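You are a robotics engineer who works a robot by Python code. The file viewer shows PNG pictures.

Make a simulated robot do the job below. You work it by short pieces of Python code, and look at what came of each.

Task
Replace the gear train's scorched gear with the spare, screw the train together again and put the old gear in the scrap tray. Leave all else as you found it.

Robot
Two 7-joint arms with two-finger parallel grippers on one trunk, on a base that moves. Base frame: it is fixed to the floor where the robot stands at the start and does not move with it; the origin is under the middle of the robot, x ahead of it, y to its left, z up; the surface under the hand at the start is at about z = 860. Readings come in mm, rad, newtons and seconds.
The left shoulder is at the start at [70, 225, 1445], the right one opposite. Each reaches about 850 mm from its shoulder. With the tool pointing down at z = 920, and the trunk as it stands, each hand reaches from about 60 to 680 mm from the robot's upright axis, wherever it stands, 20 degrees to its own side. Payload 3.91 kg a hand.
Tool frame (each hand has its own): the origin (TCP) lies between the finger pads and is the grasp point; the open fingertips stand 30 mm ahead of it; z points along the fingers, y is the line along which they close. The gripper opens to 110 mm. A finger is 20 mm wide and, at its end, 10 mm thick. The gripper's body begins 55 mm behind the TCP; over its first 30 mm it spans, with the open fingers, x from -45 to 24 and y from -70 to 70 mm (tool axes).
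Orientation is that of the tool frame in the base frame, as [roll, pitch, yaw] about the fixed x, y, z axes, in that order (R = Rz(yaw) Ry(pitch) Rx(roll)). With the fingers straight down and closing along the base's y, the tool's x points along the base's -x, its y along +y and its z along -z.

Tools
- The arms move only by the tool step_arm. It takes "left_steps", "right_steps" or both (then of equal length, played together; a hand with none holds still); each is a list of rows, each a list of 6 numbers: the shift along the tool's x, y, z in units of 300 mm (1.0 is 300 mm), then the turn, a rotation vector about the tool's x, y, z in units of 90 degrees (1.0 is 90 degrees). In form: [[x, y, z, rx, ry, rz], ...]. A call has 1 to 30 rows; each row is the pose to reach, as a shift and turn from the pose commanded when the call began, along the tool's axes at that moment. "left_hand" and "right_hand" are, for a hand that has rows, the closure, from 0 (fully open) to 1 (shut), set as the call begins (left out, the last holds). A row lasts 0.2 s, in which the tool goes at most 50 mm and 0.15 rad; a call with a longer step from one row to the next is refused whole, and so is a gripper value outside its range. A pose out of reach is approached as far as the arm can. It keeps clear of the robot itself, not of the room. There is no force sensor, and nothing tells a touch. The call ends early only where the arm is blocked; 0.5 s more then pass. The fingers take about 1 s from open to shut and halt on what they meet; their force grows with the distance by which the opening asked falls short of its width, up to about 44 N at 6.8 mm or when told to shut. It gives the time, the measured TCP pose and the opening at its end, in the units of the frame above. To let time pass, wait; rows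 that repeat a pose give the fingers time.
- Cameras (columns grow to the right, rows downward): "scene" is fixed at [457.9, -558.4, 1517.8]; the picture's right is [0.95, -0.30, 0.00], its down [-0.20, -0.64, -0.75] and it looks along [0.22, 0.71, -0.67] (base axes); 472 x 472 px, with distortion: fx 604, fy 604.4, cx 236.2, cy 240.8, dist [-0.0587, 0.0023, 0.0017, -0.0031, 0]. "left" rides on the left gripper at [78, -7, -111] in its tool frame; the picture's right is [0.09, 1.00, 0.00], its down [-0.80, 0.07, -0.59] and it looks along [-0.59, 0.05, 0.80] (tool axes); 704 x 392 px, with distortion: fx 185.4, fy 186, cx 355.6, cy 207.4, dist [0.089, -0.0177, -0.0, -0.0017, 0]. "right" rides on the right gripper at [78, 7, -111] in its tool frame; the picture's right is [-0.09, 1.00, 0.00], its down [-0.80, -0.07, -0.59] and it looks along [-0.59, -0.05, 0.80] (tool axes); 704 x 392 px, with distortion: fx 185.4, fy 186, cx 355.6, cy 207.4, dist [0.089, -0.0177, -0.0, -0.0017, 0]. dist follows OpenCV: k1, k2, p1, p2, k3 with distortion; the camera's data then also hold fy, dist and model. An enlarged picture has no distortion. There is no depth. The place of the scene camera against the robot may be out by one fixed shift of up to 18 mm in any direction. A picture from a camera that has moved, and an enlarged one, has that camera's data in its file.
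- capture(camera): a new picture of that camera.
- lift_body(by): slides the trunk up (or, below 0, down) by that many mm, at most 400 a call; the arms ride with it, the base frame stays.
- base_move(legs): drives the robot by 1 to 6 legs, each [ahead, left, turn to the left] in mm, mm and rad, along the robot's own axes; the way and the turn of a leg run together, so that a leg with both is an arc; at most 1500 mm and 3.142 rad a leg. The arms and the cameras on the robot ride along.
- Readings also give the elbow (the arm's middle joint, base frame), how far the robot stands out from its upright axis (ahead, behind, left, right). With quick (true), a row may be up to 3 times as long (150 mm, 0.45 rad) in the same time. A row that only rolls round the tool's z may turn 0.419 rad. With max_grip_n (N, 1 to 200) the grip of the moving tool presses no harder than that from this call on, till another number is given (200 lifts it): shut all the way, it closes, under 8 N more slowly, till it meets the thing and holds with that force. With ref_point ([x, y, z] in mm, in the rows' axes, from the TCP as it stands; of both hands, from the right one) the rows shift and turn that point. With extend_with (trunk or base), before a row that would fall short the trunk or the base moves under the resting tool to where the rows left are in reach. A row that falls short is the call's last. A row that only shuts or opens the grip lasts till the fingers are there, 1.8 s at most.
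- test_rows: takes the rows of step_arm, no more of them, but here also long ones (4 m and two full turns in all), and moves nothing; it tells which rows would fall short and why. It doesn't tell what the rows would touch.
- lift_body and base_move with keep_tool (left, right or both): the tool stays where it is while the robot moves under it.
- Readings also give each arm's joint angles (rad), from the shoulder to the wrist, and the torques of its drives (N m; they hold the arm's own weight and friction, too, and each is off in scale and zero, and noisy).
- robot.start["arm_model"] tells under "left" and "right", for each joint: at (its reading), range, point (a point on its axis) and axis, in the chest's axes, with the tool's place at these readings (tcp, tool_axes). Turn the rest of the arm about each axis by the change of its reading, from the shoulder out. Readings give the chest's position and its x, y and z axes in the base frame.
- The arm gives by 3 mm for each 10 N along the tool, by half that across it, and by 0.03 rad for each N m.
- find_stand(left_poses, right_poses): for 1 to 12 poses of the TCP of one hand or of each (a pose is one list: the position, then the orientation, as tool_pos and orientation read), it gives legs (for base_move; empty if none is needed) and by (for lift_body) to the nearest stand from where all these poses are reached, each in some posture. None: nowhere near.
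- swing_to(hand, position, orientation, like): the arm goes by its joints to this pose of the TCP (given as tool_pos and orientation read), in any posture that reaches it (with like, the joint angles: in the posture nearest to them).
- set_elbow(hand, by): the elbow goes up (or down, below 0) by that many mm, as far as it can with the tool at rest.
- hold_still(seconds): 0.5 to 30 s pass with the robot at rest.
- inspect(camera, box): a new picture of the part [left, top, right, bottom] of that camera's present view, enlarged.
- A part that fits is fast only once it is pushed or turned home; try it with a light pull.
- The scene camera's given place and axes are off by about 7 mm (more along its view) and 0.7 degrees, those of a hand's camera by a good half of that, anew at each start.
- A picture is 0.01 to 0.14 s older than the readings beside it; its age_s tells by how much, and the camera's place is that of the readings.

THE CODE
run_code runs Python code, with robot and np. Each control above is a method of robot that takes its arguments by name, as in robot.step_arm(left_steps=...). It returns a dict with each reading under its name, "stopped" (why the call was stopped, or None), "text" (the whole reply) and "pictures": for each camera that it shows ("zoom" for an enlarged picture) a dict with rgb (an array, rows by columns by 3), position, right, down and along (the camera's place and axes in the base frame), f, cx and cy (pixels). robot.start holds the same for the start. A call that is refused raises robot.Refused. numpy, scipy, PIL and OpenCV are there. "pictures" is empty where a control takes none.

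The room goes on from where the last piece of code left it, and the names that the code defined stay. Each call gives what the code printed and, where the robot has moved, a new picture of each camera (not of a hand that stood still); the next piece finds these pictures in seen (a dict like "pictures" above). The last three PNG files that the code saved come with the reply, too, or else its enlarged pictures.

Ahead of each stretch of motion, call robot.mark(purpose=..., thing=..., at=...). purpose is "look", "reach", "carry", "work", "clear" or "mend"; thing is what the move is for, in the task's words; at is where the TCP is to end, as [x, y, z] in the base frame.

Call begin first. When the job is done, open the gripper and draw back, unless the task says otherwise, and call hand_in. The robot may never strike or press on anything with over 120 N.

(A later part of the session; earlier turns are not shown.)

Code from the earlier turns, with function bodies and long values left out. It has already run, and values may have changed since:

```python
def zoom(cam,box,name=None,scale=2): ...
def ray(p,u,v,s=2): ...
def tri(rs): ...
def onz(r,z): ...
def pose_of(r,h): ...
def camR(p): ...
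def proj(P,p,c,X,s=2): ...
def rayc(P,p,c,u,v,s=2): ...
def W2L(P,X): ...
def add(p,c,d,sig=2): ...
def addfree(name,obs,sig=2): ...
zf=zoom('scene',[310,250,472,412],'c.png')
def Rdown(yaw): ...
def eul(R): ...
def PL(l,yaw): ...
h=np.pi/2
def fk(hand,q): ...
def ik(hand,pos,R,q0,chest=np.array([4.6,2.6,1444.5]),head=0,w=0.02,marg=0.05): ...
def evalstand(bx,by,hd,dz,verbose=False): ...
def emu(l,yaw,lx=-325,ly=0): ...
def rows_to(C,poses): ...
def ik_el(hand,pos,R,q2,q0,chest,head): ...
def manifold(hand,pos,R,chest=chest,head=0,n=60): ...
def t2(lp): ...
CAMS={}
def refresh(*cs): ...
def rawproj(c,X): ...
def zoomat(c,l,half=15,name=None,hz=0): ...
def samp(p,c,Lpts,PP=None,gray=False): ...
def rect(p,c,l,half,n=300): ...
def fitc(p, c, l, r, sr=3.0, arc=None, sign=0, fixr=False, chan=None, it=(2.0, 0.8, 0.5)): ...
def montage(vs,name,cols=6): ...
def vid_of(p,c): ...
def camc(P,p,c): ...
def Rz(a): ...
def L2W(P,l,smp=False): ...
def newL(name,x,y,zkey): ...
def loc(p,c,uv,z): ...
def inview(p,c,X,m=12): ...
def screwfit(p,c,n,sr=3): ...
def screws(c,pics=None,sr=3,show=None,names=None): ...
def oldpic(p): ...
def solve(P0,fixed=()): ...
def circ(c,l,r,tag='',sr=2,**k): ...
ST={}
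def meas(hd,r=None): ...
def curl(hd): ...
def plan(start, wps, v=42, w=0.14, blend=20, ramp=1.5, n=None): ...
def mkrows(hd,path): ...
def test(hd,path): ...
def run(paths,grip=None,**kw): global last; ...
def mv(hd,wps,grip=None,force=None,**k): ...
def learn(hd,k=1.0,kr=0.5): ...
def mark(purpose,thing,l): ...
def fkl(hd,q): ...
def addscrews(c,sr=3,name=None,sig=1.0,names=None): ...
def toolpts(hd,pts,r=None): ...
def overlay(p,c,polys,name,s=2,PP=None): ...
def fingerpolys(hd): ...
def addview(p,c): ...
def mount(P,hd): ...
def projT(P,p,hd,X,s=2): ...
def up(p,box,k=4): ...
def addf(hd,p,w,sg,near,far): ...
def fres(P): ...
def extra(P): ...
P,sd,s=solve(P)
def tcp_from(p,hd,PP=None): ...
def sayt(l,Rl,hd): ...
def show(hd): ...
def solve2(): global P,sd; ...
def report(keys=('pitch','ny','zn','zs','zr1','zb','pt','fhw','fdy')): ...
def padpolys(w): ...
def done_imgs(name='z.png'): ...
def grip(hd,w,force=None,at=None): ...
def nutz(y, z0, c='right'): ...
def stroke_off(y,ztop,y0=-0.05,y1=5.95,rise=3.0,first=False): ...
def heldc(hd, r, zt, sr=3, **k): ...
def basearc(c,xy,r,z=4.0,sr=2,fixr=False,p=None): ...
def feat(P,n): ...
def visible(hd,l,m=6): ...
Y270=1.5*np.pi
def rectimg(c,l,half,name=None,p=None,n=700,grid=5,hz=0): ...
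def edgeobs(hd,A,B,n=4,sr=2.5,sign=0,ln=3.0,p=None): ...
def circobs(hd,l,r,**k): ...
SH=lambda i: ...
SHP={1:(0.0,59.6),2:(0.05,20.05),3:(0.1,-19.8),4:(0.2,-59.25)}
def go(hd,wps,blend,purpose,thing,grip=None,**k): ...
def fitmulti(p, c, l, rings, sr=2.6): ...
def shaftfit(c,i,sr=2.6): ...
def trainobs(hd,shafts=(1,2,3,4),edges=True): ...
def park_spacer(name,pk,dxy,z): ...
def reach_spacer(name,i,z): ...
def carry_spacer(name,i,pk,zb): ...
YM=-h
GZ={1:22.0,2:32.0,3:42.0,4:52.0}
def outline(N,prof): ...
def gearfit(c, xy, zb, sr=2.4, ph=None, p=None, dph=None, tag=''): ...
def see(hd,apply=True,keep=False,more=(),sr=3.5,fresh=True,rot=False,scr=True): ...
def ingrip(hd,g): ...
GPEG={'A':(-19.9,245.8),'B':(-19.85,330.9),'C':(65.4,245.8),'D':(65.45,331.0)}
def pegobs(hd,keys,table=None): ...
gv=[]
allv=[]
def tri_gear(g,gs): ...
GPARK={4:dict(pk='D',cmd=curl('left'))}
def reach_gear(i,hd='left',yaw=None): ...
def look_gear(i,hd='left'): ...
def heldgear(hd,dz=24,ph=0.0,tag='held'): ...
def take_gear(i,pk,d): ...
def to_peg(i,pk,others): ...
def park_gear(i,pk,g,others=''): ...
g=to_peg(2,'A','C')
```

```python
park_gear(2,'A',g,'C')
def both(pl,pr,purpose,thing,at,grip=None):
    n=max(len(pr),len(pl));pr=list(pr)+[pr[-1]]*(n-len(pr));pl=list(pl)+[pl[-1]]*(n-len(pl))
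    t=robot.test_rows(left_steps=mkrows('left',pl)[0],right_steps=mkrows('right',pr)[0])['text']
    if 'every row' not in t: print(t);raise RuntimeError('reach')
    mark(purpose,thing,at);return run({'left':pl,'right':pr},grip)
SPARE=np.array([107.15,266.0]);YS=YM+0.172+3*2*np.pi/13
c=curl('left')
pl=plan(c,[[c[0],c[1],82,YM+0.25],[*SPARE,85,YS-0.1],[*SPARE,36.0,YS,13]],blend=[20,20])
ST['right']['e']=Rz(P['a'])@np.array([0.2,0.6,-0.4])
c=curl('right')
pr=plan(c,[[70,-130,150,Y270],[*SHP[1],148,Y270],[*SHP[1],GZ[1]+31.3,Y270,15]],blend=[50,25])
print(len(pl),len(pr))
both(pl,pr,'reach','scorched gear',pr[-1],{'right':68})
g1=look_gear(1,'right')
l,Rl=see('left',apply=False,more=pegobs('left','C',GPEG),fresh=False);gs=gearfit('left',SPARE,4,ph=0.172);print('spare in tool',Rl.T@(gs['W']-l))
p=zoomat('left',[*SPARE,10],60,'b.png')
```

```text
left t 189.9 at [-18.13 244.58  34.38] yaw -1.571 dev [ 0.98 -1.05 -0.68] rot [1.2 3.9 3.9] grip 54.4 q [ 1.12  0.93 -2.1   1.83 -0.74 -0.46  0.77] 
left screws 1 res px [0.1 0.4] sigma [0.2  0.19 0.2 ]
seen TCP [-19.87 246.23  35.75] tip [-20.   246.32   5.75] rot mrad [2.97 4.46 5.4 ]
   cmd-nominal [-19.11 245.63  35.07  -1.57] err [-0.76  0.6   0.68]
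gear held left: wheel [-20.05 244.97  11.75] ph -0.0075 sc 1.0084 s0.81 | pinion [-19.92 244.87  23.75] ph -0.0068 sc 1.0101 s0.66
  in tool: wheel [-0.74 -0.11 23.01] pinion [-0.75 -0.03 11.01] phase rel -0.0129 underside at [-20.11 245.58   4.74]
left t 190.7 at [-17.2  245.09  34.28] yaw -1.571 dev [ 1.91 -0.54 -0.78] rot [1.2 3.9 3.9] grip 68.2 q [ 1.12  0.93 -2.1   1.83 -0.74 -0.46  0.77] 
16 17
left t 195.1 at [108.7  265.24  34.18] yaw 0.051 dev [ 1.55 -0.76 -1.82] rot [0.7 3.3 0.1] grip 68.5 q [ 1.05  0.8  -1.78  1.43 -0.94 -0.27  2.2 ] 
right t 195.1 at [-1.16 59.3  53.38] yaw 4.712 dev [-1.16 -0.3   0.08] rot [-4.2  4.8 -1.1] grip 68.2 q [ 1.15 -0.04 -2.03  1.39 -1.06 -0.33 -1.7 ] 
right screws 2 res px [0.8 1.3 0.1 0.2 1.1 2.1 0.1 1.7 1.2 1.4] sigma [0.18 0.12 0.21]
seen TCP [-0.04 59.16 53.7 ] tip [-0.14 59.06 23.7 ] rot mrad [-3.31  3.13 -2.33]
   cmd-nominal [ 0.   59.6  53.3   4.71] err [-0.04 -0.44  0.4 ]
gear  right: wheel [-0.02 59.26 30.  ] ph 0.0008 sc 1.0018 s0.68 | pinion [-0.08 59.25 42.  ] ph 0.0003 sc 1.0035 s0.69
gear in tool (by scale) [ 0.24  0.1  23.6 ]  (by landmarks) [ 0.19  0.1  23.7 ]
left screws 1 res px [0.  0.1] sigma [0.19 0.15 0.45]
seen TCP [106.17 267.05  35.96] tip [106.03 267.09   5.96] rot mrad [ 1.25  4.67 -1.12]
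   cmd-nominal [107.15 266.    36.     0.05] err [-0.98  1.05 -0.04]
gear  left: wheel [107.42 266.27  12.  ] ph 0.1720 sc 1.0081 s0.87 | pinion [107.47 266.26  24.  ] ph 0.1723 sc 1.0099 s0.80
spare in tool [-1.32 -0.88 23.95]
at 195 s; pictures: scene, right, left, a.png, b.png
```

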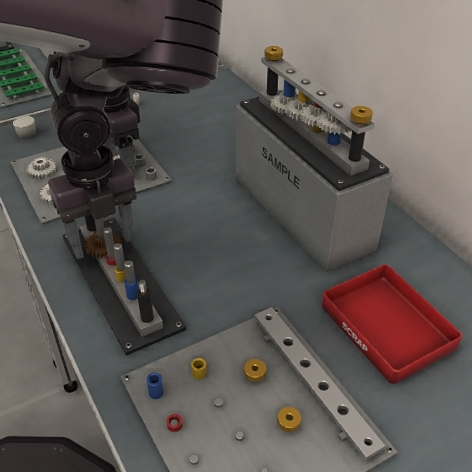

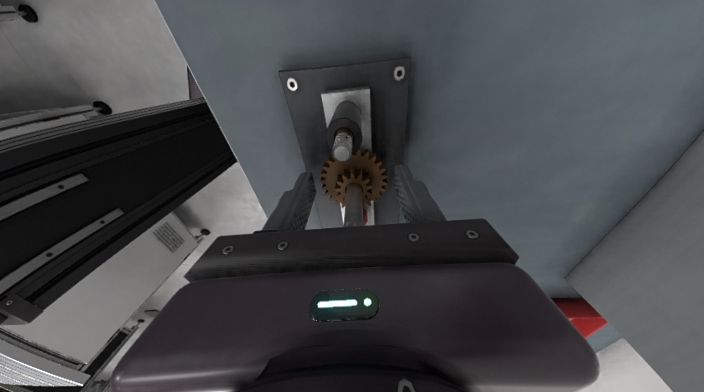

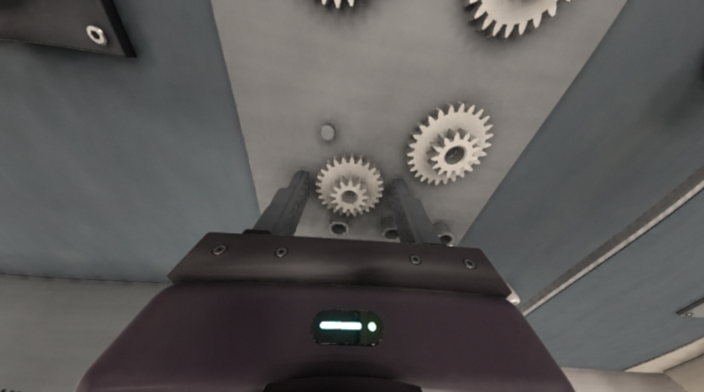

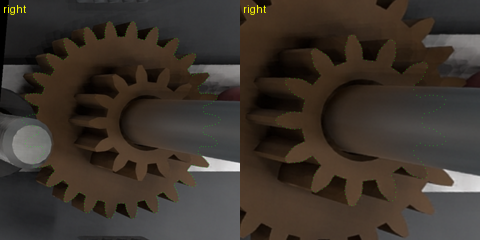

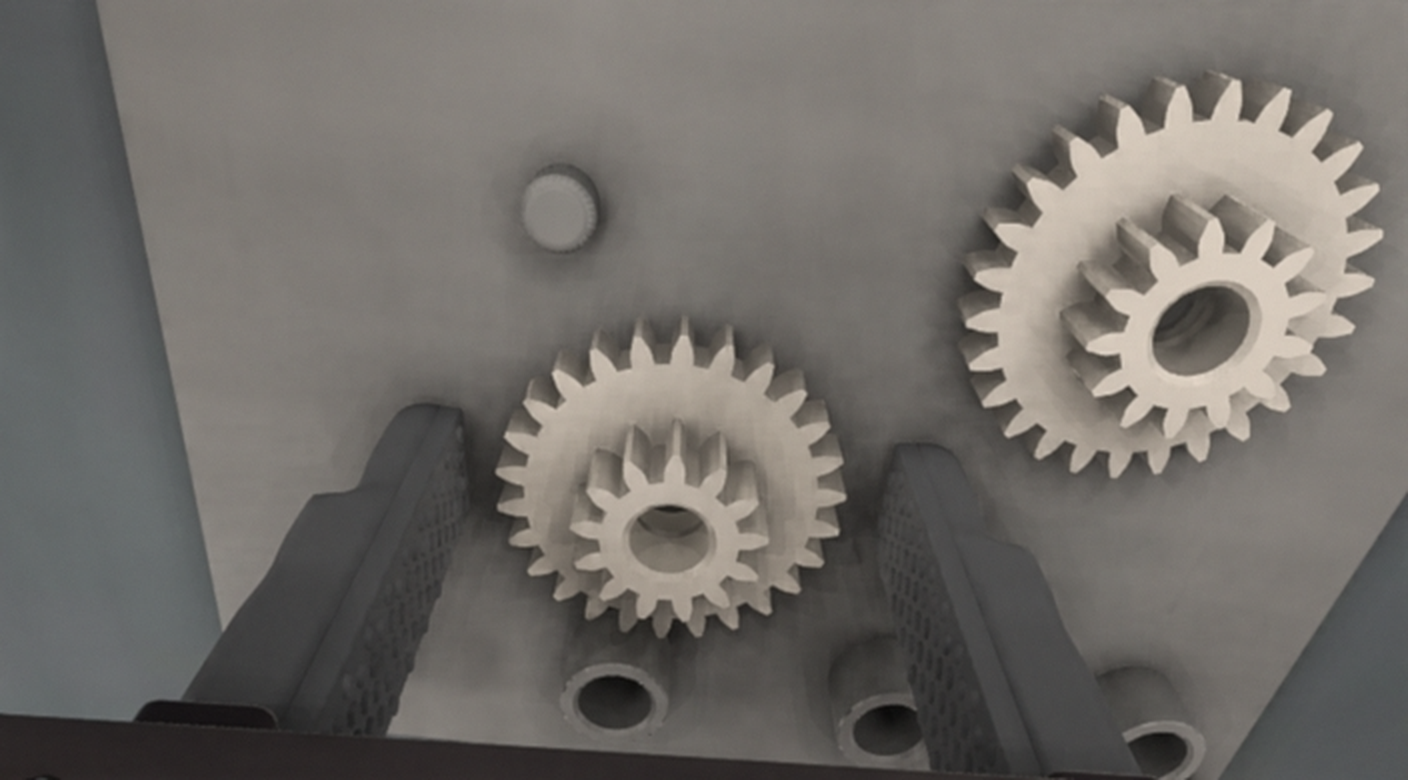

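```python
mark('carry','scorched gear',[275,-255,36])
cl=curl('left')+[0.8,-0.8,0,0];cr=curl('right')+[0,0.2,0,0]
run({'left':[cl],'right':[cr]},{'left':0,'right':0})
pr=plan(cr,[[cr[0],cr[1],127,Y270]],v=8);pl=plan(cl,[[cl[0],cl[1],50,YS,4],[cl[0]-4,cl[1],110,YS-0.5,12]],blend=4,n=len(pr))
both(pl,pr,'carry','scorched gear',pr[-1])
refresh('scene');zoomat('scene',[0,40,70],50,'b.png',25)
gv=[];l,Rl=see('left',apply=False);g=heldgear('left',23,ph=ST['left']['yaw']+h);montage(gv,'a.png')
```

```text
left t 196.5 at [107.94 265.51  34.48] yaw 0.051 dev [-0.01  0.31 -1.52] rot [-5.   0.7 -0.9] grip 54.2 q [ 1.05  0.8  -1.77  1.43 -0.93 -0.27  2.19] 
right t 196.5 at [-1.47 59.26 53.58] yaw 4.712 dev [-1.47 -0.54  0.28] rot [-3.2  5.  -1.1] grip 54.4 q [ 1.15 -0.04 -2.03  1.39 -1.06 -0.33 -1.7 ] 
left t 199.2 at [103.72 265.44 107.58] yaw -0.449 dev [-0.23  0.24 -2.42] rot [-3.1  2.8  4.9] grip 54.2 q [ 1.21  0.91 -1.8   1.65 -1.07 -0.26  1.83] 
right t 199.2 at [ -1.38  59.24 127.78] yaw 4.712 dev [-1.38 -0.56  0.78] rot [-0.2  5.7 -5.1] grip 54.4 q [ 1.27  0.01 -1.93  1.59 -1.22 -0.3  -1.57] 
left screws 4 res px [0.2 0.2 0.4 0.3] sigma [0.19 0.22 0.1 ]
seen TCP [103.01 265.09 109.28] tip [102.91 264.98  79.28] rot mrad [-3.47  3.32  3.49]
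   cmd-nominal [103.95 265.2  110.    -0.45] err [-0.94 -0.11 -0.72]
gear held left: wheel [102.59 265.03  86.28] ph 1.1279 sc 1.0002 s0.66 | pinion [102.56 265.11  98.28] ph 1.1280 sc 1.0044 s0.81
  in tool: wheel [ 0.26 -0.12 23.11] pinion [ 0.33 -0.12 11.11] phase rel 0.0025 underside at [102.63 264.98  78.17]
at 199 s; pictures: scene, right, left, b.png, a.png
```

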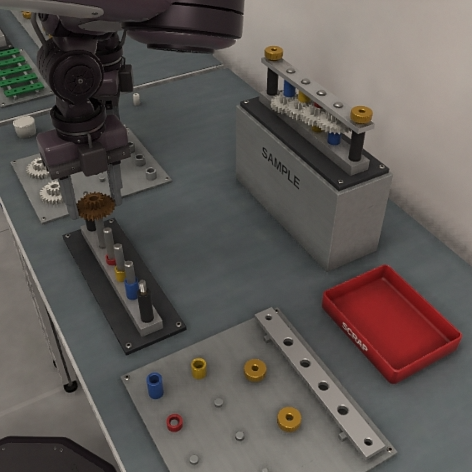

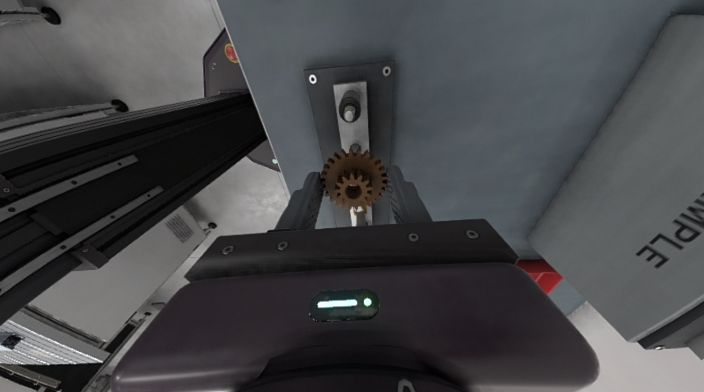

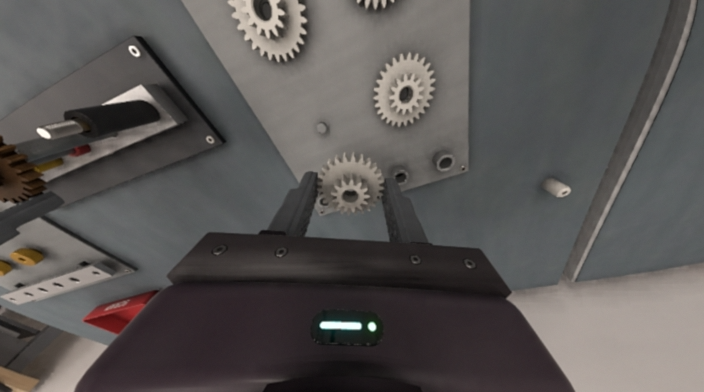

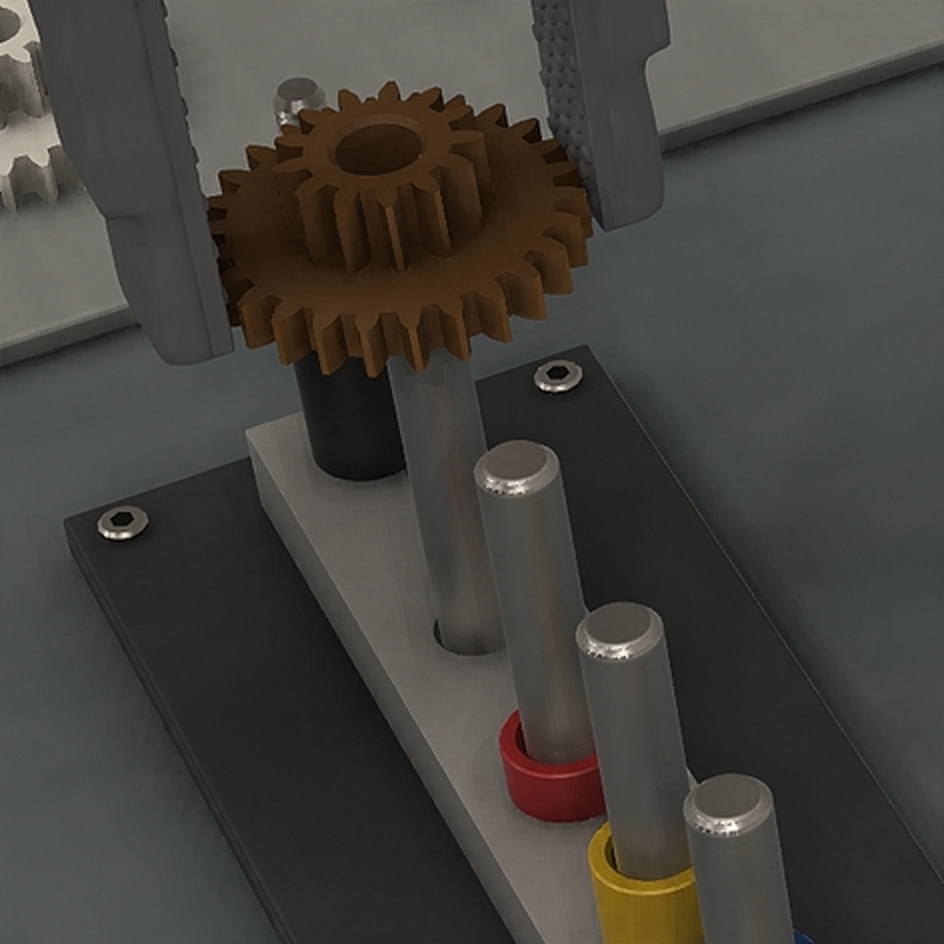

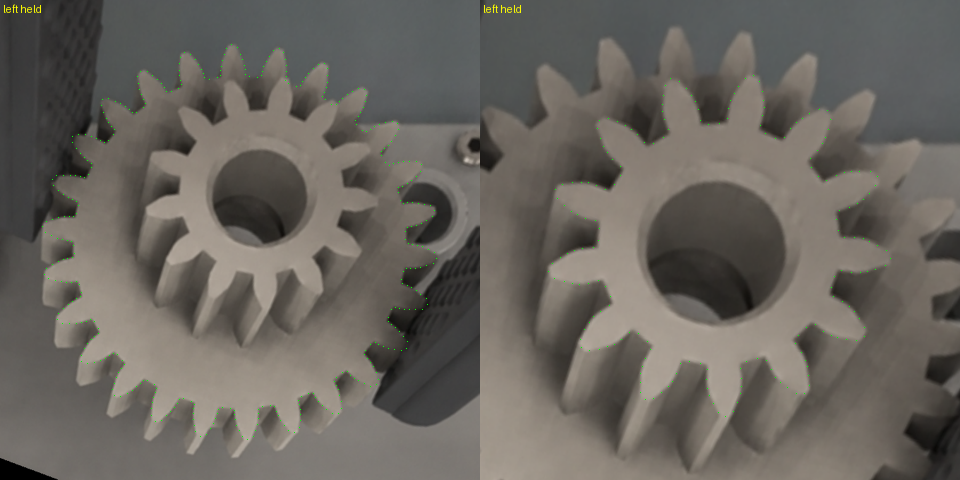

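```python
see('left',apply=False,keep=True)
allv=[]
for i in (2,3,4): print(i,circ('scene',[*SHP[i],P['zs']],4.37)[1:])
for uv in [(72,245),(432,82),(888,495),(492,712)]: print('rim',loc(zf,'scene',uv,26))
TR=np.array([288,-283.])
cr=curl('right');cl=curl('left')
pr=plan(cr,[[cr[0]+4,cr[1]-6,148,Y270],[130,-205,146,Y270],[*TR,105,Y270],[*TR,48,Y270,16]],blend=[8,55,28])
pl=plan(cl,[[60,200,148,-1.0],[*SHP[1],148,YM],[*SHP[1],123.5,YM,10]],blend=[35,14],v=25)
print(len(pr),len(pl))
print(test('right',list(pr)+[[*TR,33,Y270]]))
```

```text
left screws 4 res px [0.1 0.2 0.7 0.4] sigma [0.2  0.24 0.11]
seen TCP [102.92 265.17 109.28] tip [102.84 265.05  79.28] rot mrad [-4.06  2.48  3.52]
   cmd-nominal [103.95 265.2  110.    -0.45] err [-1.03 -0.03 -0.72]
2 (array([ 0.2 , 20.08, 85.49]), np.float64(4.396448670044835))
3 (array([  0.23, -19.76,  85.49]), np.float64(4.39081617463809))
4 (array([  0.15, -59.3 ,  85.49]), np.float64(4.3677751556813345))
rim [ 233.32 -189.88   26.  ]
rim [ 349.41 -189.     26.  ]
rim [ 350.94 -347.76   26.  ]
rim [ 230.83 -348.72   26.  ]
17 14
right hand would fall short: row 18 (row 18: joint 3 at its end (1 is at the shoulder); short by 14.0 mm and 0.0 rad; another posture of the arm reaches the last pose; with extend_with the robot looks for a place from which the rows are in reach)
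at 199 s; pictures: scene, 1033_zoom.png, 1034_zoom.png, 1035_zoom.png
```

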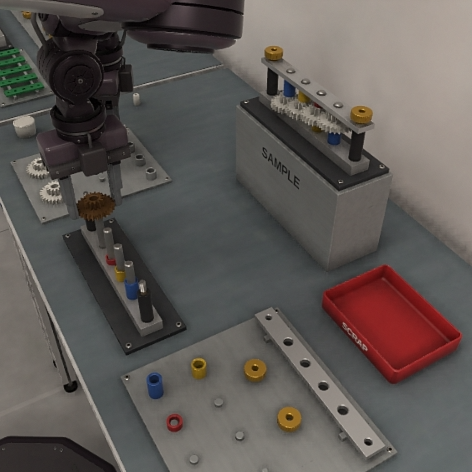

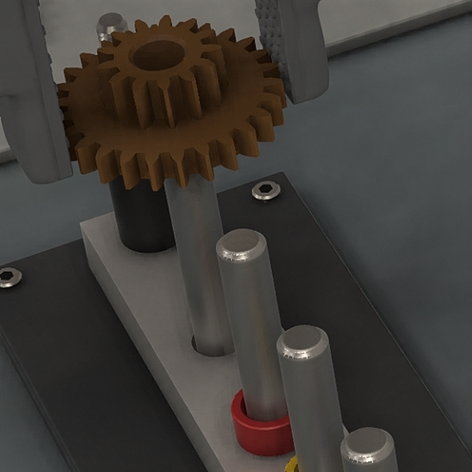

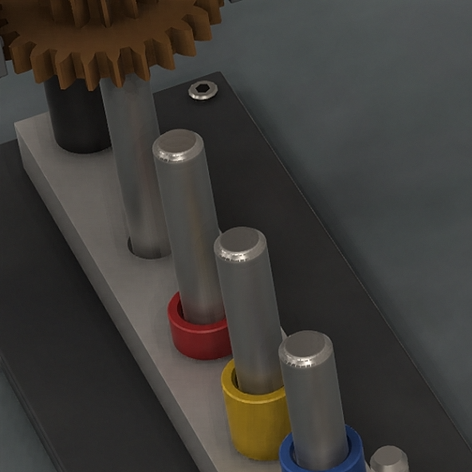

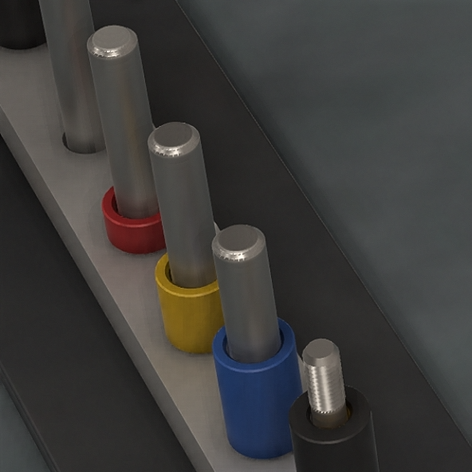

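```python
for X,Y in ((274,-275),(270,-275),(270,-262)):
    TR=np.array([X,Y],float);YT=3.35
    pr=plan(cr,[[cr[0]+4,cr[1]-6,148,Y270],[125,-215,146,4.0],[*TR,105,YT],[*TR,48,YT,16]],blend=[8,55,28])
    print(X,Y,len(pr),test('right',list(pr)+[[*TR,33,YT],[*TR,28,YT]]))
for uv in [(128,300),(422,172),(800,528)]: print('floor edge',loc(zf,'scene',uv,3))
```

```text
274 -275 17 every row is in reach
270 -275 17 every row is in reach
270 -262 17 every row is in reach
floor edge [ 249.17 -195.96    3.  ]
floor edge [ 343.75 -197.62    3.  ]
floor edge [ 344.37 -334.01    3.  ]
at 199 s; pictures: scene
```

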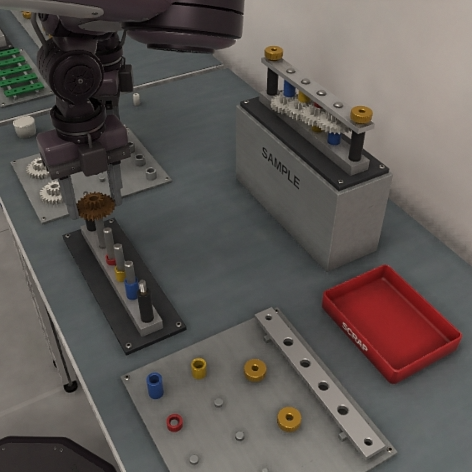

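```python
TR=np.array([274,-272.])
pr=plan(cr,[[cr[0]+4,cr[1]-6,148,Y270],[125,-215,146,4.0],[*TR,105,YT],[*TR,42,YT,15]],blend=[8,55,28])
pl=plan(cl,[[60,200,148,-1.0],[*SHP[1],148,YM],[SHP[1][0],SHP[1][1]-0.3,123.5,YM,10]],blend=[35,14],v=25,n=len(pr))
both(pl,pr,'carry','scorched gear',[*TR,35])
refresh('scene','right');zoomat('scene',[*TR,20],65,'b.png')
gv=[];allv=[];l,Rl=see('left',apply=False,more=trainobs('left',()),fresh=False);g=heldgear('left',23.1)
zoomat('left',[0,60,70],45,'a.png');zoomat('scene',[0,60,80],30,'c.png',20)
```

```text
left t 203.7 at [  0.8   59.51 122.98] yaw -1.571 dev [ 0.8   0.21 -0.52] rot [-4.3  0.7  2.9] grip 54.2 q [ 1.25  0.42 -1.92  1.87 -1.18 -0.42  1.42] 
right t 203.7 at [ 275.5  -275.     39.58] yaw 3.350 dev [ 1.5  -3.   -2.42] rot [-1.4 -0.7  0.3] grip 54.4 q [ 1.12  0.1  -2.24  0.19 -0.9   0.52 -1.34] 
left screws 2 res px [0.8 9.8 0.6 0.7 0.9 1.2 0.7 0.7 0.4 0.4] sigma [0.36 0.35 0.35]
seen TCP [ -0.26  59.05 120.86] tip [-0.28 58.99 90.86] rot mrad [-1.86  0.63  1.45]
   cmd-nominal [  0.    59.3  123.5   -1.57] err [-0.26 -0.25 -2.64]
gear held left: wheel [-0.4  59.26 97.76] ph 0.0023 sc 1.0036 s0.78 | pinion [ -0.37  59.36 109.76] ph 0.0022 sc 1.0035 s0.71
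  in tool: wheel [ 0.46 -0.13 22.75] pinion [ 0.56 -0.11 10.75] phase rel 0.0008 underside at [-0.41 59.45 90.11]
at 204 s; pictures: scene, right, left, b.png, a.png, c.png
```

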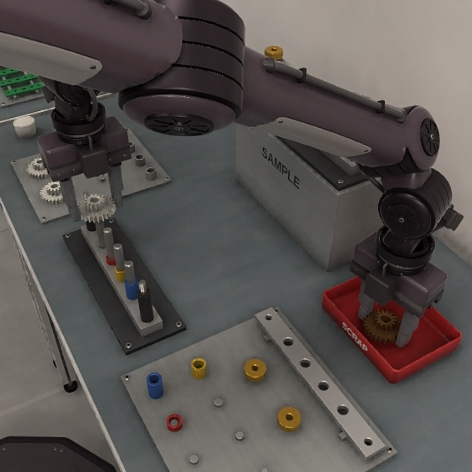

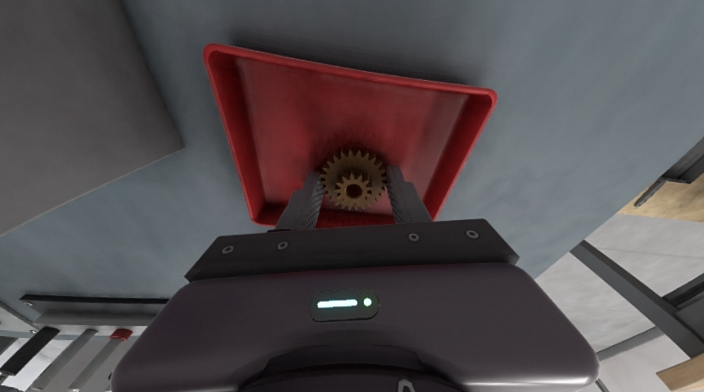

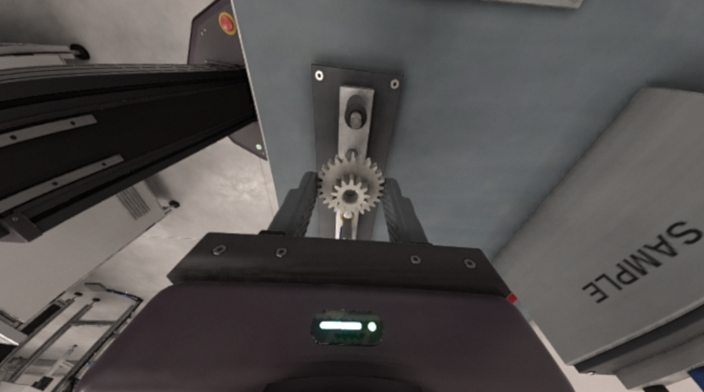

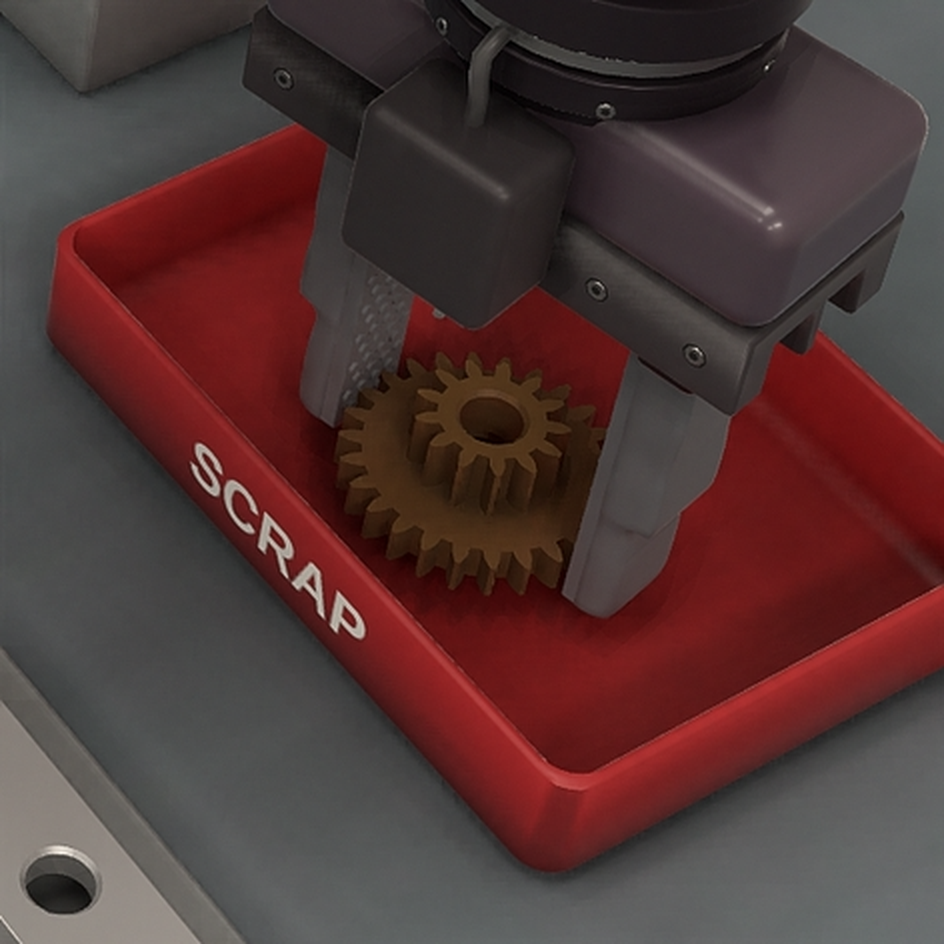

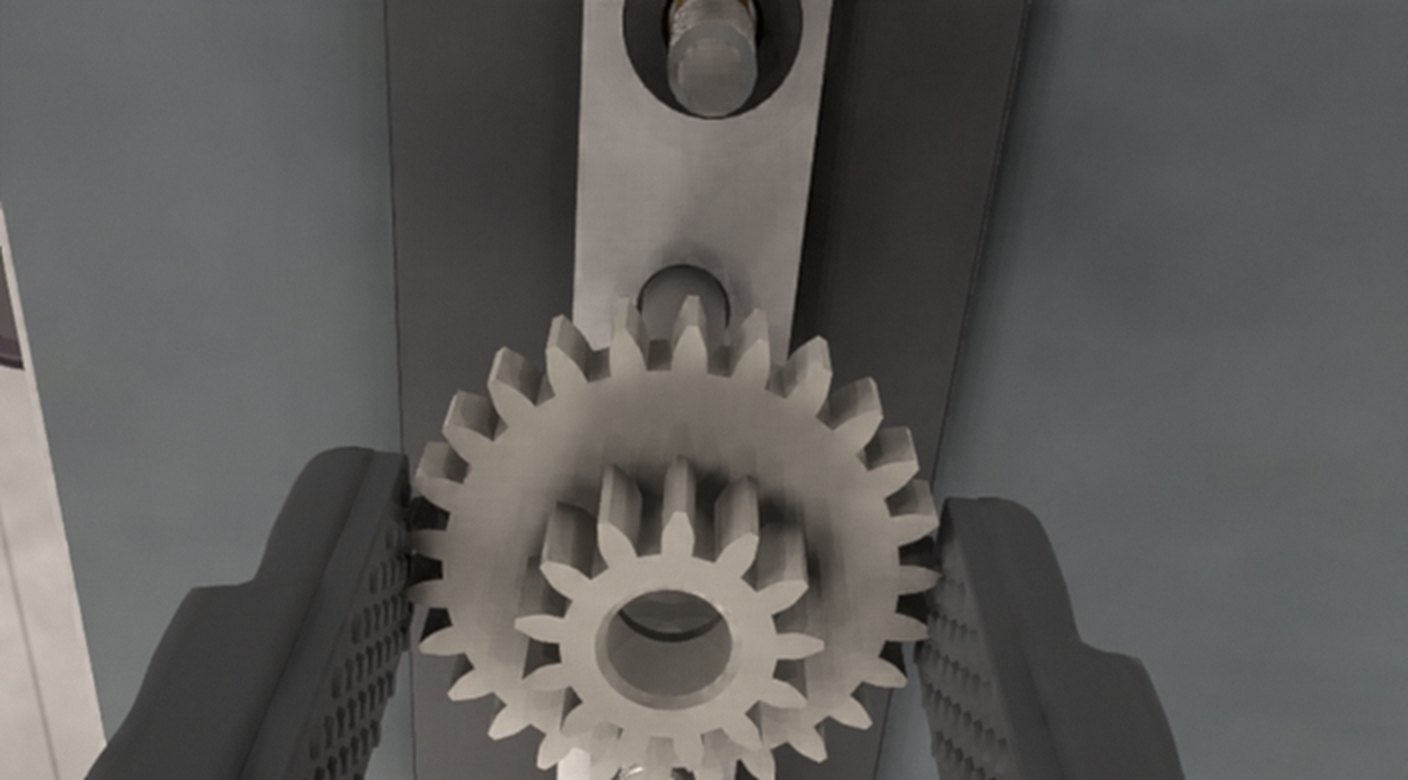

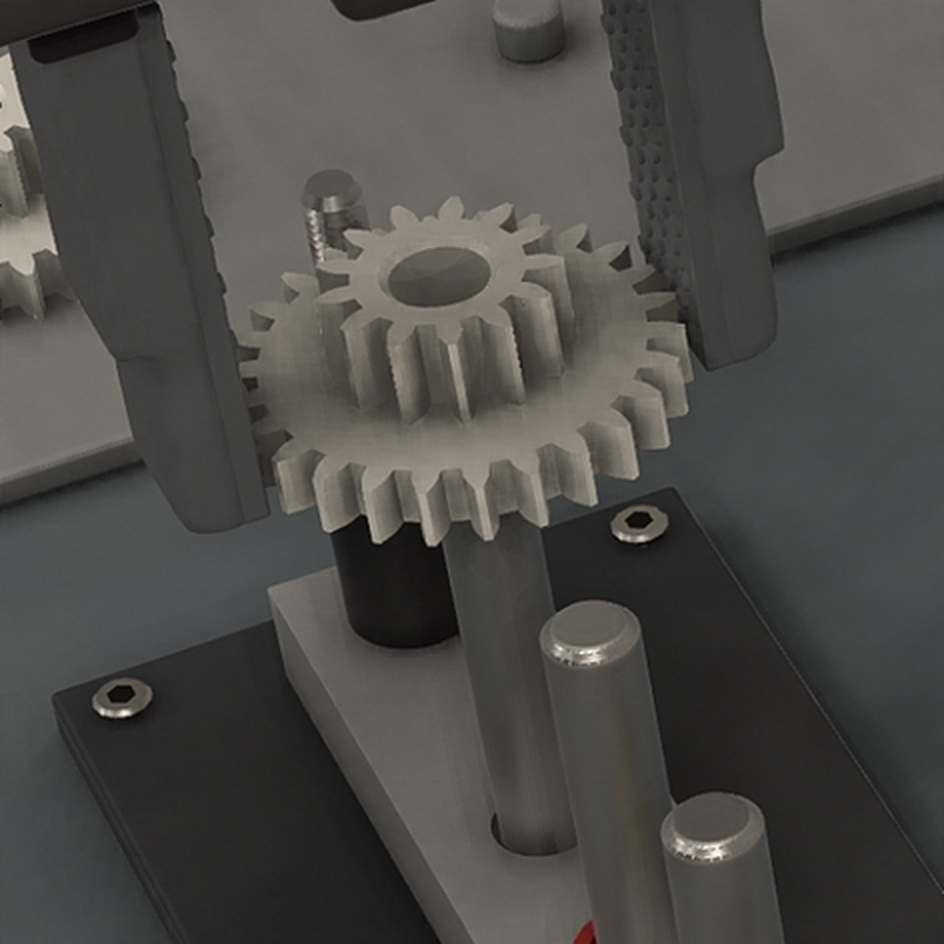

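```python
def see_train(hd,shafts=(),apply=False):
    refresh(hd);m=[]
    for i in shafts:
        l=[*SHP[i],P['zs']]
        if visible(hd,l):
            p,L=shaftfit(hd,i);m.append((p,('X',*l),proj(P,p,hd,L2W(P,L))[0]))
    cy=W2L(P,CAMS[hd]['position'])[1];y0=max(-130,cy-70);y1=min(130,cy+25)
    e=edgeobs(hd,[-P['pw']-0.15,y0,P['pt']],[-P['pw']-0.15,y1,P['pt']],4,sign=-1)
    import io,contextlib
    with contextlib.redirect_stdout(io.StringIO()): see(hd,apply=False,more=m+e,fresh=False)
    e2=edgeobs(hd,[P['pw']-0.1,y0,P['pt']],[P['pw']-0.1,y1,P['pt']],4,sign=1,sr=0.5)
    e2=[a for a in e2 if abs(a[4])<0.42]
    return see(hd,apply=apply,more=m+e+e2,fresh=False)
def tri2(hd,g,gs):
    o1=W2L(P,camc(P,g['p'],hd)[0]);o2=W2L(P,camc(P,gs['p'],'scene')[0]);out=[]
    for k in('W','Q'):
        d1=g[k]-o1;d2=gs[k]-o2;X,m=tri([(o1,d1/np.linalg.norm(d1)),(o2,d2/np.linalg.norm(d2))]);print('  two cameras',k,X,m);out.append(X)
    return out
def check_held(i,shafts=(),ph=0.0):
    gv.clear();allv.clear();l,Rl=see_train('left',shafts);g=heldgear('left',23.2,ph=ph)
    refresh('scene');gs=gearfit('scene',g['bot'][:2],g['bot'][2],ph=g['ph'],sr=1.6);g['tri']=tri2('left',g,gs);print('  shaft',SHP[i])
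    montage(allv+[(t,v.resize((240,240))) for t,v in gv],'a.png');return g
g=check_held(1)
l=meas('right')[0];ST['right']['seen']=(l,Rdown(YT));addview(CAMS['right'],'right')
gr=heldgear('right',23.6,ph=YT+h-2*np.pi);gs=gearfit('scene',gr['bot'][:2],gr['bot'][2],ph=gr['ph'],sr=3.2);tri2('right',gr,gs)
```

```text
left screws 2 res px [0.5 0.2 0.2 0.1 0.6 1.2 0.5 0.  0.1 0.4] sigma [0.35 0.31 0.29]
seen TCP [  0.04  59.23 123.43] tip [ 0.03 59.16 93.43] rot mrad [-2.51  0.26  1.1 ]
   cmd-nominal [  0.    59.3  123.5   -1.57] err [ 0.04 -0.07 -0.07]
gear held left: wheel [ -0.09  59.37 100.23] ph 0.0018 sc 1.0045 s0.78 | pinion [ -0.05  59.47 112.23] ph 0.0023 sc 1.0036 s0.71
  in tool: wheel [ 0.47 -0.13 22.73] pinion [ 0.57 -0.1  10.73] phase rel 0.0007 underside at [-0.1  59.63 92.7 ]
gear  scene: wheel [ -0.27  59.16 100.7 ] ph 0.0026 sc 0.9966 s0.45 | pinion [ -0.26  59.22 112.7 ] ph 0.0040 sc 0.9981 s0.61
  two cameras W [ -0.14  59.5  100.43] [0.0, 0.0]
  two cameras Q [ -0.11  59.6  112.4 ] [0.1, 0.1]
  shaft (0.0, 59.6)
gear held right: wheel [ 275.69 -275.2    15.87] ph -1.3625 sc 1.0163 s0.77 | pinion [ 275.54 -275.04   27.87] ph -1.3628 sc 1.0184 s0.73
  in tool: wheel [ 0.88  0.32 21.51] pinion [0.88 0.14 9.51] phase rel -0.0001 underside at [ 276.86 -275.07    9.96]
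gear  scene: wheel [ 276.5  -275.04   17.96] ph -1.3550 sc 0.9961 s0.54 | pinion [ 276.53 -274.86   29.96] ph -1.3539 sc 1.0002 s0.78
  two cameras W [ 276.68 -275.     17.74] [0.1, 0.1]
  two cameras Q [ 276.67 -274.84   29.79] [0.1, 0.1]
at 204 s; pictures: a.png
```

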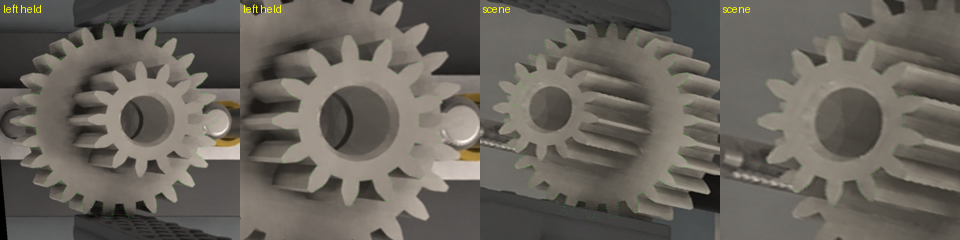

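```python
cl=curl('left');cr=curl('right')
pl=plan(cl,[[cl[0]+0.1,cl[1],108,YM,4],[cl[0]+0.1,cl[1],62,YM,9],[cl[0]+0.1,cl[1],cl[2]-(92.5-22.4),YM,4]],blend=3)
pr=plan(cr,[[cr[0],cr[1],cr[2]-6.5,YT]],v=1.5)
print(len(pl),len(pr))
both(pl,pr,'carry','spare gear',pl[-1])
g=check_held(1)
refresh('right');l=meas('right')[0];ST['right']['seen']=(l,Rdown(YT));addview(CAMS['right'],'right')
gr=heldgear('right',22,ph=YT+h-2*np.pi);gs=gearfit('scene',gr['bot'][:2],gr['bot'][2],ph=gr['ph'],sr=3.2);tri2('right',gr,gs)
zoomat('scene',[0,60,40],40,'c.png',10);zoomat('scene',[*TR,10],45,'b.png')
```

```text
13 6
left t 206.8 at [ 1.   59.47 52.88] yaw -1.571 dev [ 0.9   0.17 -0.52] rot [-4.3  0.7  2.9] grip 54.2 q [ 1.13  0.37 -1.99  1.67 -1.02 -0.47  1.26] 
right t 206.8 at [ 276.09 -274.2    33.18] yaw 3.350 dev [ 2.09 -2.2  -2.32] rot [-4.6 -1.   3.3] grip 54.4 q [ 1.14  0.13 -2.35  0.29 -0.8   0.55 -1.21] 
left screws 2 res px [0.1 0.5 1.4 0.1 0.1 0.7 0.2 0.9 0.3 0.3] sigma [0.16 0.13 0.2 ]
seen TCP [-0.32 59.55 53.53] tip [-0.3  59.52 23.53] rot mrad [-1.28 -0.67  1.96]
   cmd-nominal [ 0.1  59.3  53.4  -1.57] err [-0.42  0.25  0.13]
gear held left: wheel [-0.41 59.73 30.33] ph 0.0036 sc 1.0032 s0.66 | pinion [-0.41 59.81 42.33] ph 0.0028 sc 1.0042 s0.62
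  in tool: wheel [ 0.38 -0.11 22.9 ] pinion [ 0.46 -0.1  10.9 ] phase rel 0.0017 underside at [-0.41 59.9  22.63]
gear  scene: wheel [-0.52 59.53 30.63] ph 0.0023 sc 0.9981 s0.46 | pinion [-0.51 59.66 42.63] ph 0.0054 sc 0.9944 s0.29
  two cameras W [-0.44 59.78 30.41] [0.0, 0.0]
  two cameras Q [-0.43 59.88 42.44] [0.0, 0.0]
  shaft (0.0, 59.6)
gear held right: wheel [ 275.86 -274.02   11.07] ph -1.3607 sc 1.0030 s0.70 | pinion [ 275.82 -273.89   23.07] ph -1.3602 sc 1.0026 s0.78
  in tool: wheel [-0.46 -0.25 21.72] pinion [-0.46 -0.38  9.72] phase rel 0.0017 underside at [ 276.01 -274.      3.35]
gear  scene: wheel [ 275.98 -274.84   11.35] ph -1.3545 sc 0.9975 s0.56 | pinion [ 276.03 -274.67   23.35] ph -1.3530 sc 1.0005 s0.80
  two cameras W [ 276.06 -274.33   11.08] [0.4, 0.4]
  two cameras Q [ 276.07 -274.19   23.15] [0.4, 0.4]
at 207 s; pictures: scene, right, left, a.png, c.png, b.png
```

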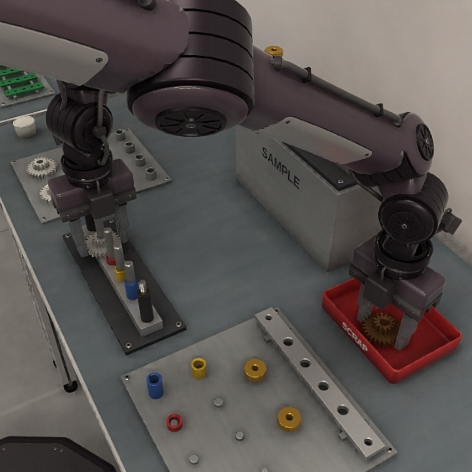

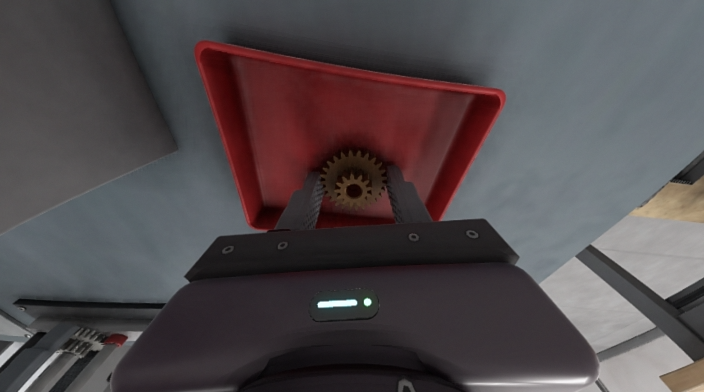

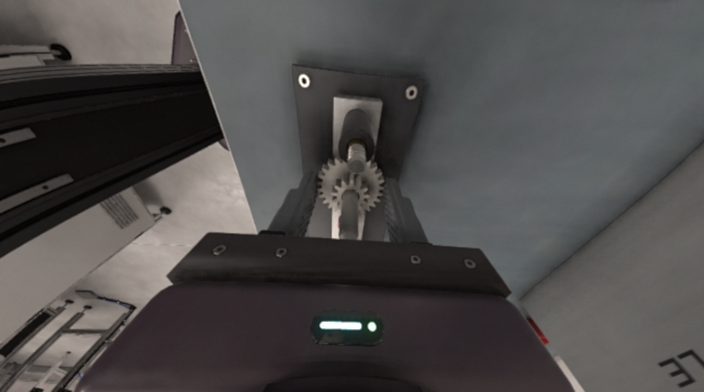

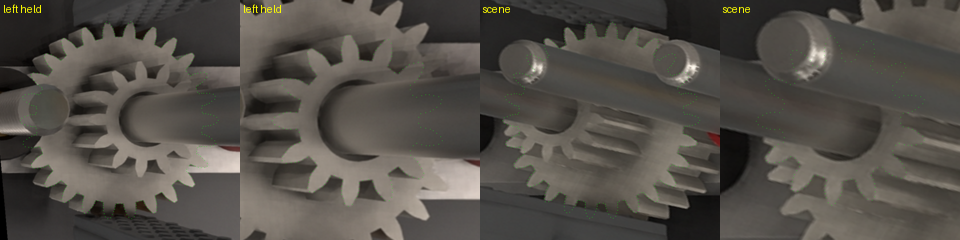

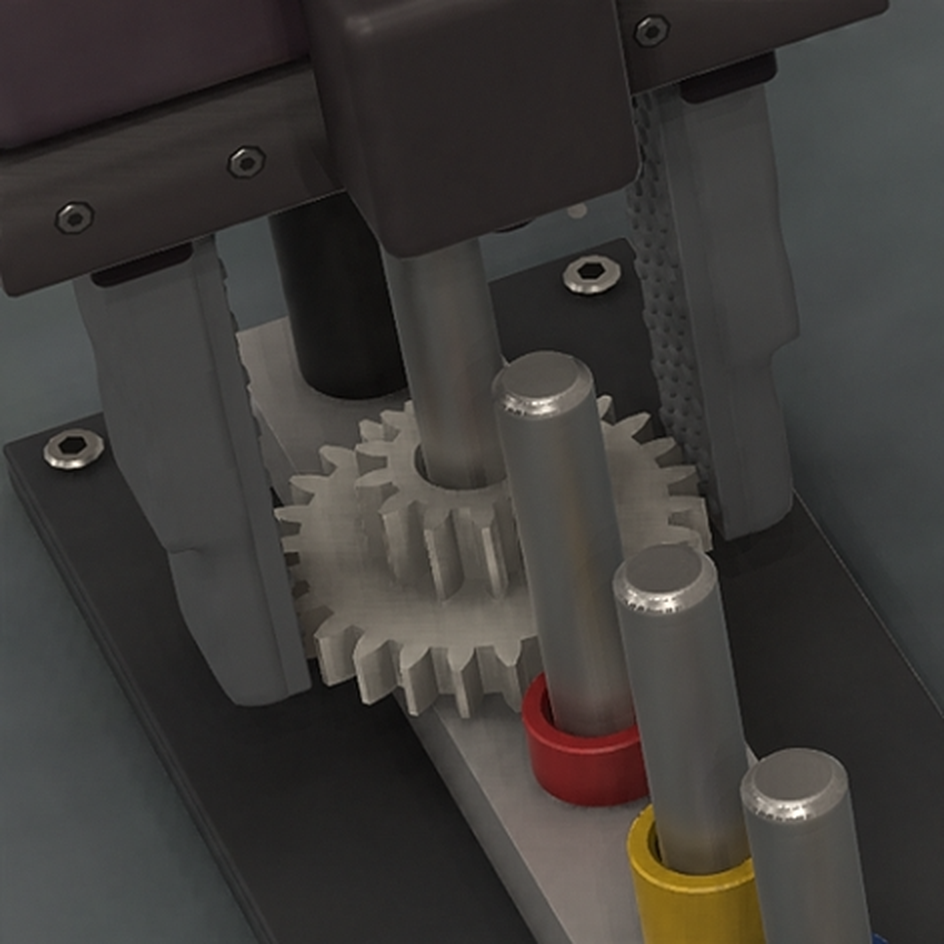

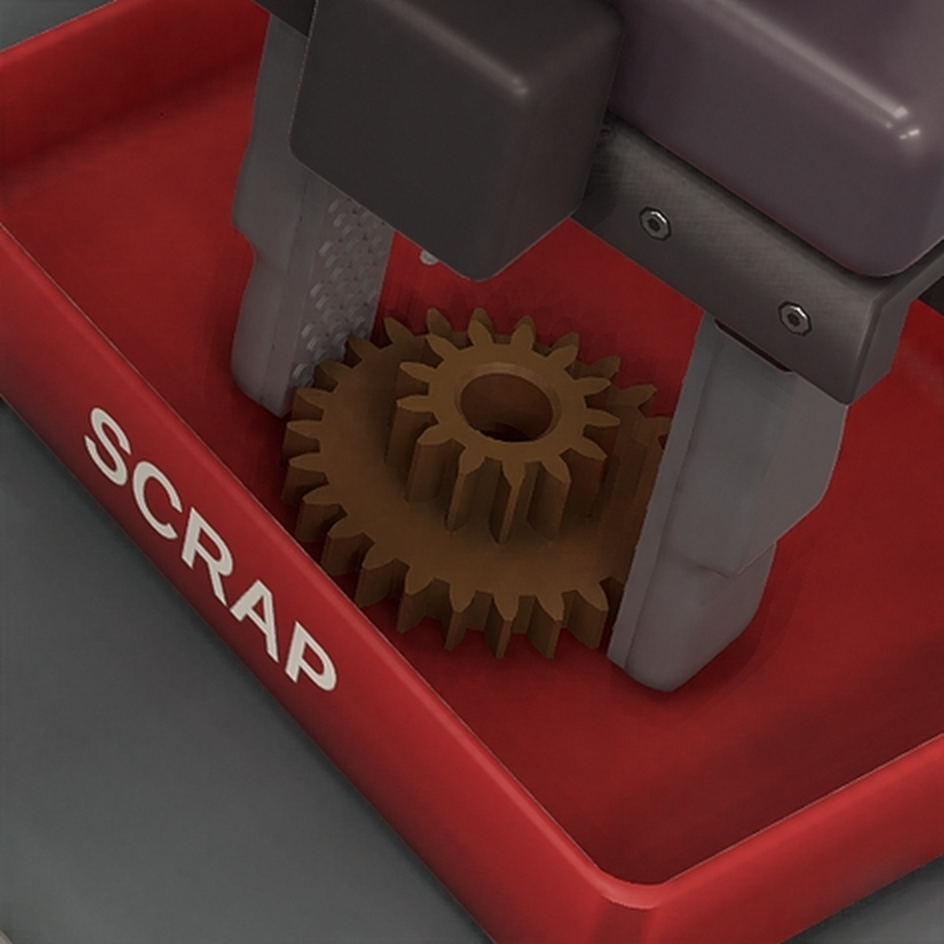

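```python
mark('clear','spare gear and scorched gear',curl('left'))
run({'left':[curl('left')],'right':[curl('right')]},{'left':68,'right':68})
cl=curl('left');cr=curl('right')
tgt=[-19.6,245.3,35.2,YM-0.01]
pl=plan(cl,[[cl[0],cl[1],105,YM],[tgt[0],tgt[1],105,tgt[3]],tgt+[13]],blend=[25,30])
pr=plan(cr,[[cr[0]-3,cr[1],105,YT+0.1],[150,-300,125,Y270]],blend=[25])
print(len(pl),len(pr))
both(pl,pr,'reach','gear 2 of the train',tgt)
def look_parked(i,pk,ph,others=''):
    gv.clear();allv.clear();l,Rl=see('left',apply=False,more=pegobs('left',others,GPEG),fresh=False);g=heldgear('left',l[2]-12,ph=ph)
    montage(allv+[(t,v.resize((240,240))) for t,v in gv],'a.png');return g
g=look_parked(2,'A',0,'C')
refresh('scene');G1=gearfit('scene',SHP[1],22,ph=0);zoomat('scene',[*TR,10],70,'b.png')
```

```text
left t 207.7 at [ 0.56 59.36 53.08] yaw -1.571 dev [ 0.46  0.06 -0.32] rot [-2.3  1.1  2.9] grip 68.4 q [ 1.13  0.37 -1.99  1.67 -1.02 -0.47  1.26] 
right t 207.7 at [ 276.67 -273.92   33.48] yaw 3.350 dev [ 2.67 -1.92 -2.02] rot [-3.6  1.6  3.3] grip 68.3 q [ 1.15  0.13 -2.35  0.29 -0.8   0.56 -1.2 ] 
12 12
left t 211.1 at [-18.52 244.67  35.18] yaw -1.581 dev [ 1.08 -0.63 -0.02] rot [-3.8 -1.2  2.9] grip 68.4 q [ 1.17  0.92 -2.16  1.83 -0.71 -0.45  0.78] 
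right t 211.1 at [ 150.15 -300.5   124.88] yaw 4.712 dev [ 0.15 -0.5  -0.12] rot [ 1.1 -0.4 -0.1] grip 68.3 q [ 1.56  0.81 -2.23  1.53 -0.9   0.01 -2.42] 
left screws 0 res px [0.1] sigma [0.73 0.71 1.18]
seen TCP [-20.03 246.13  35.27] tip [-20.05 246.06   5.27] rot mrad [-2.06  0.77  3.62]
   cmd-nominal [-19.6  245.3   35.2   -1.58] err [-0.43  0.83  0.07]
gear held left: wheel [-20.03 245.92  12.  ] ph -0.0137 sc 1.0015 s0.88 | pinion [-20.05 245.88  24.  ] ph -0.0140 sc 1.0018 s0.69
  in tool: wheel [-0.12  0.02 23.21] pinion [-0.18 -0.01 11.21] phase rel -0.0074 underside at [-20.03 245.94   4.06]
gear  scene: wheel [-0.23 59.94 30.  ] ph 0.0040 sc 1.0053 s0.64 | pinion [-0.25 59.85 42.  ] ph -0.0018 sc 1.0052 s0.40
at 211 s; pictures: scene, right, left, a.png, b.png
```

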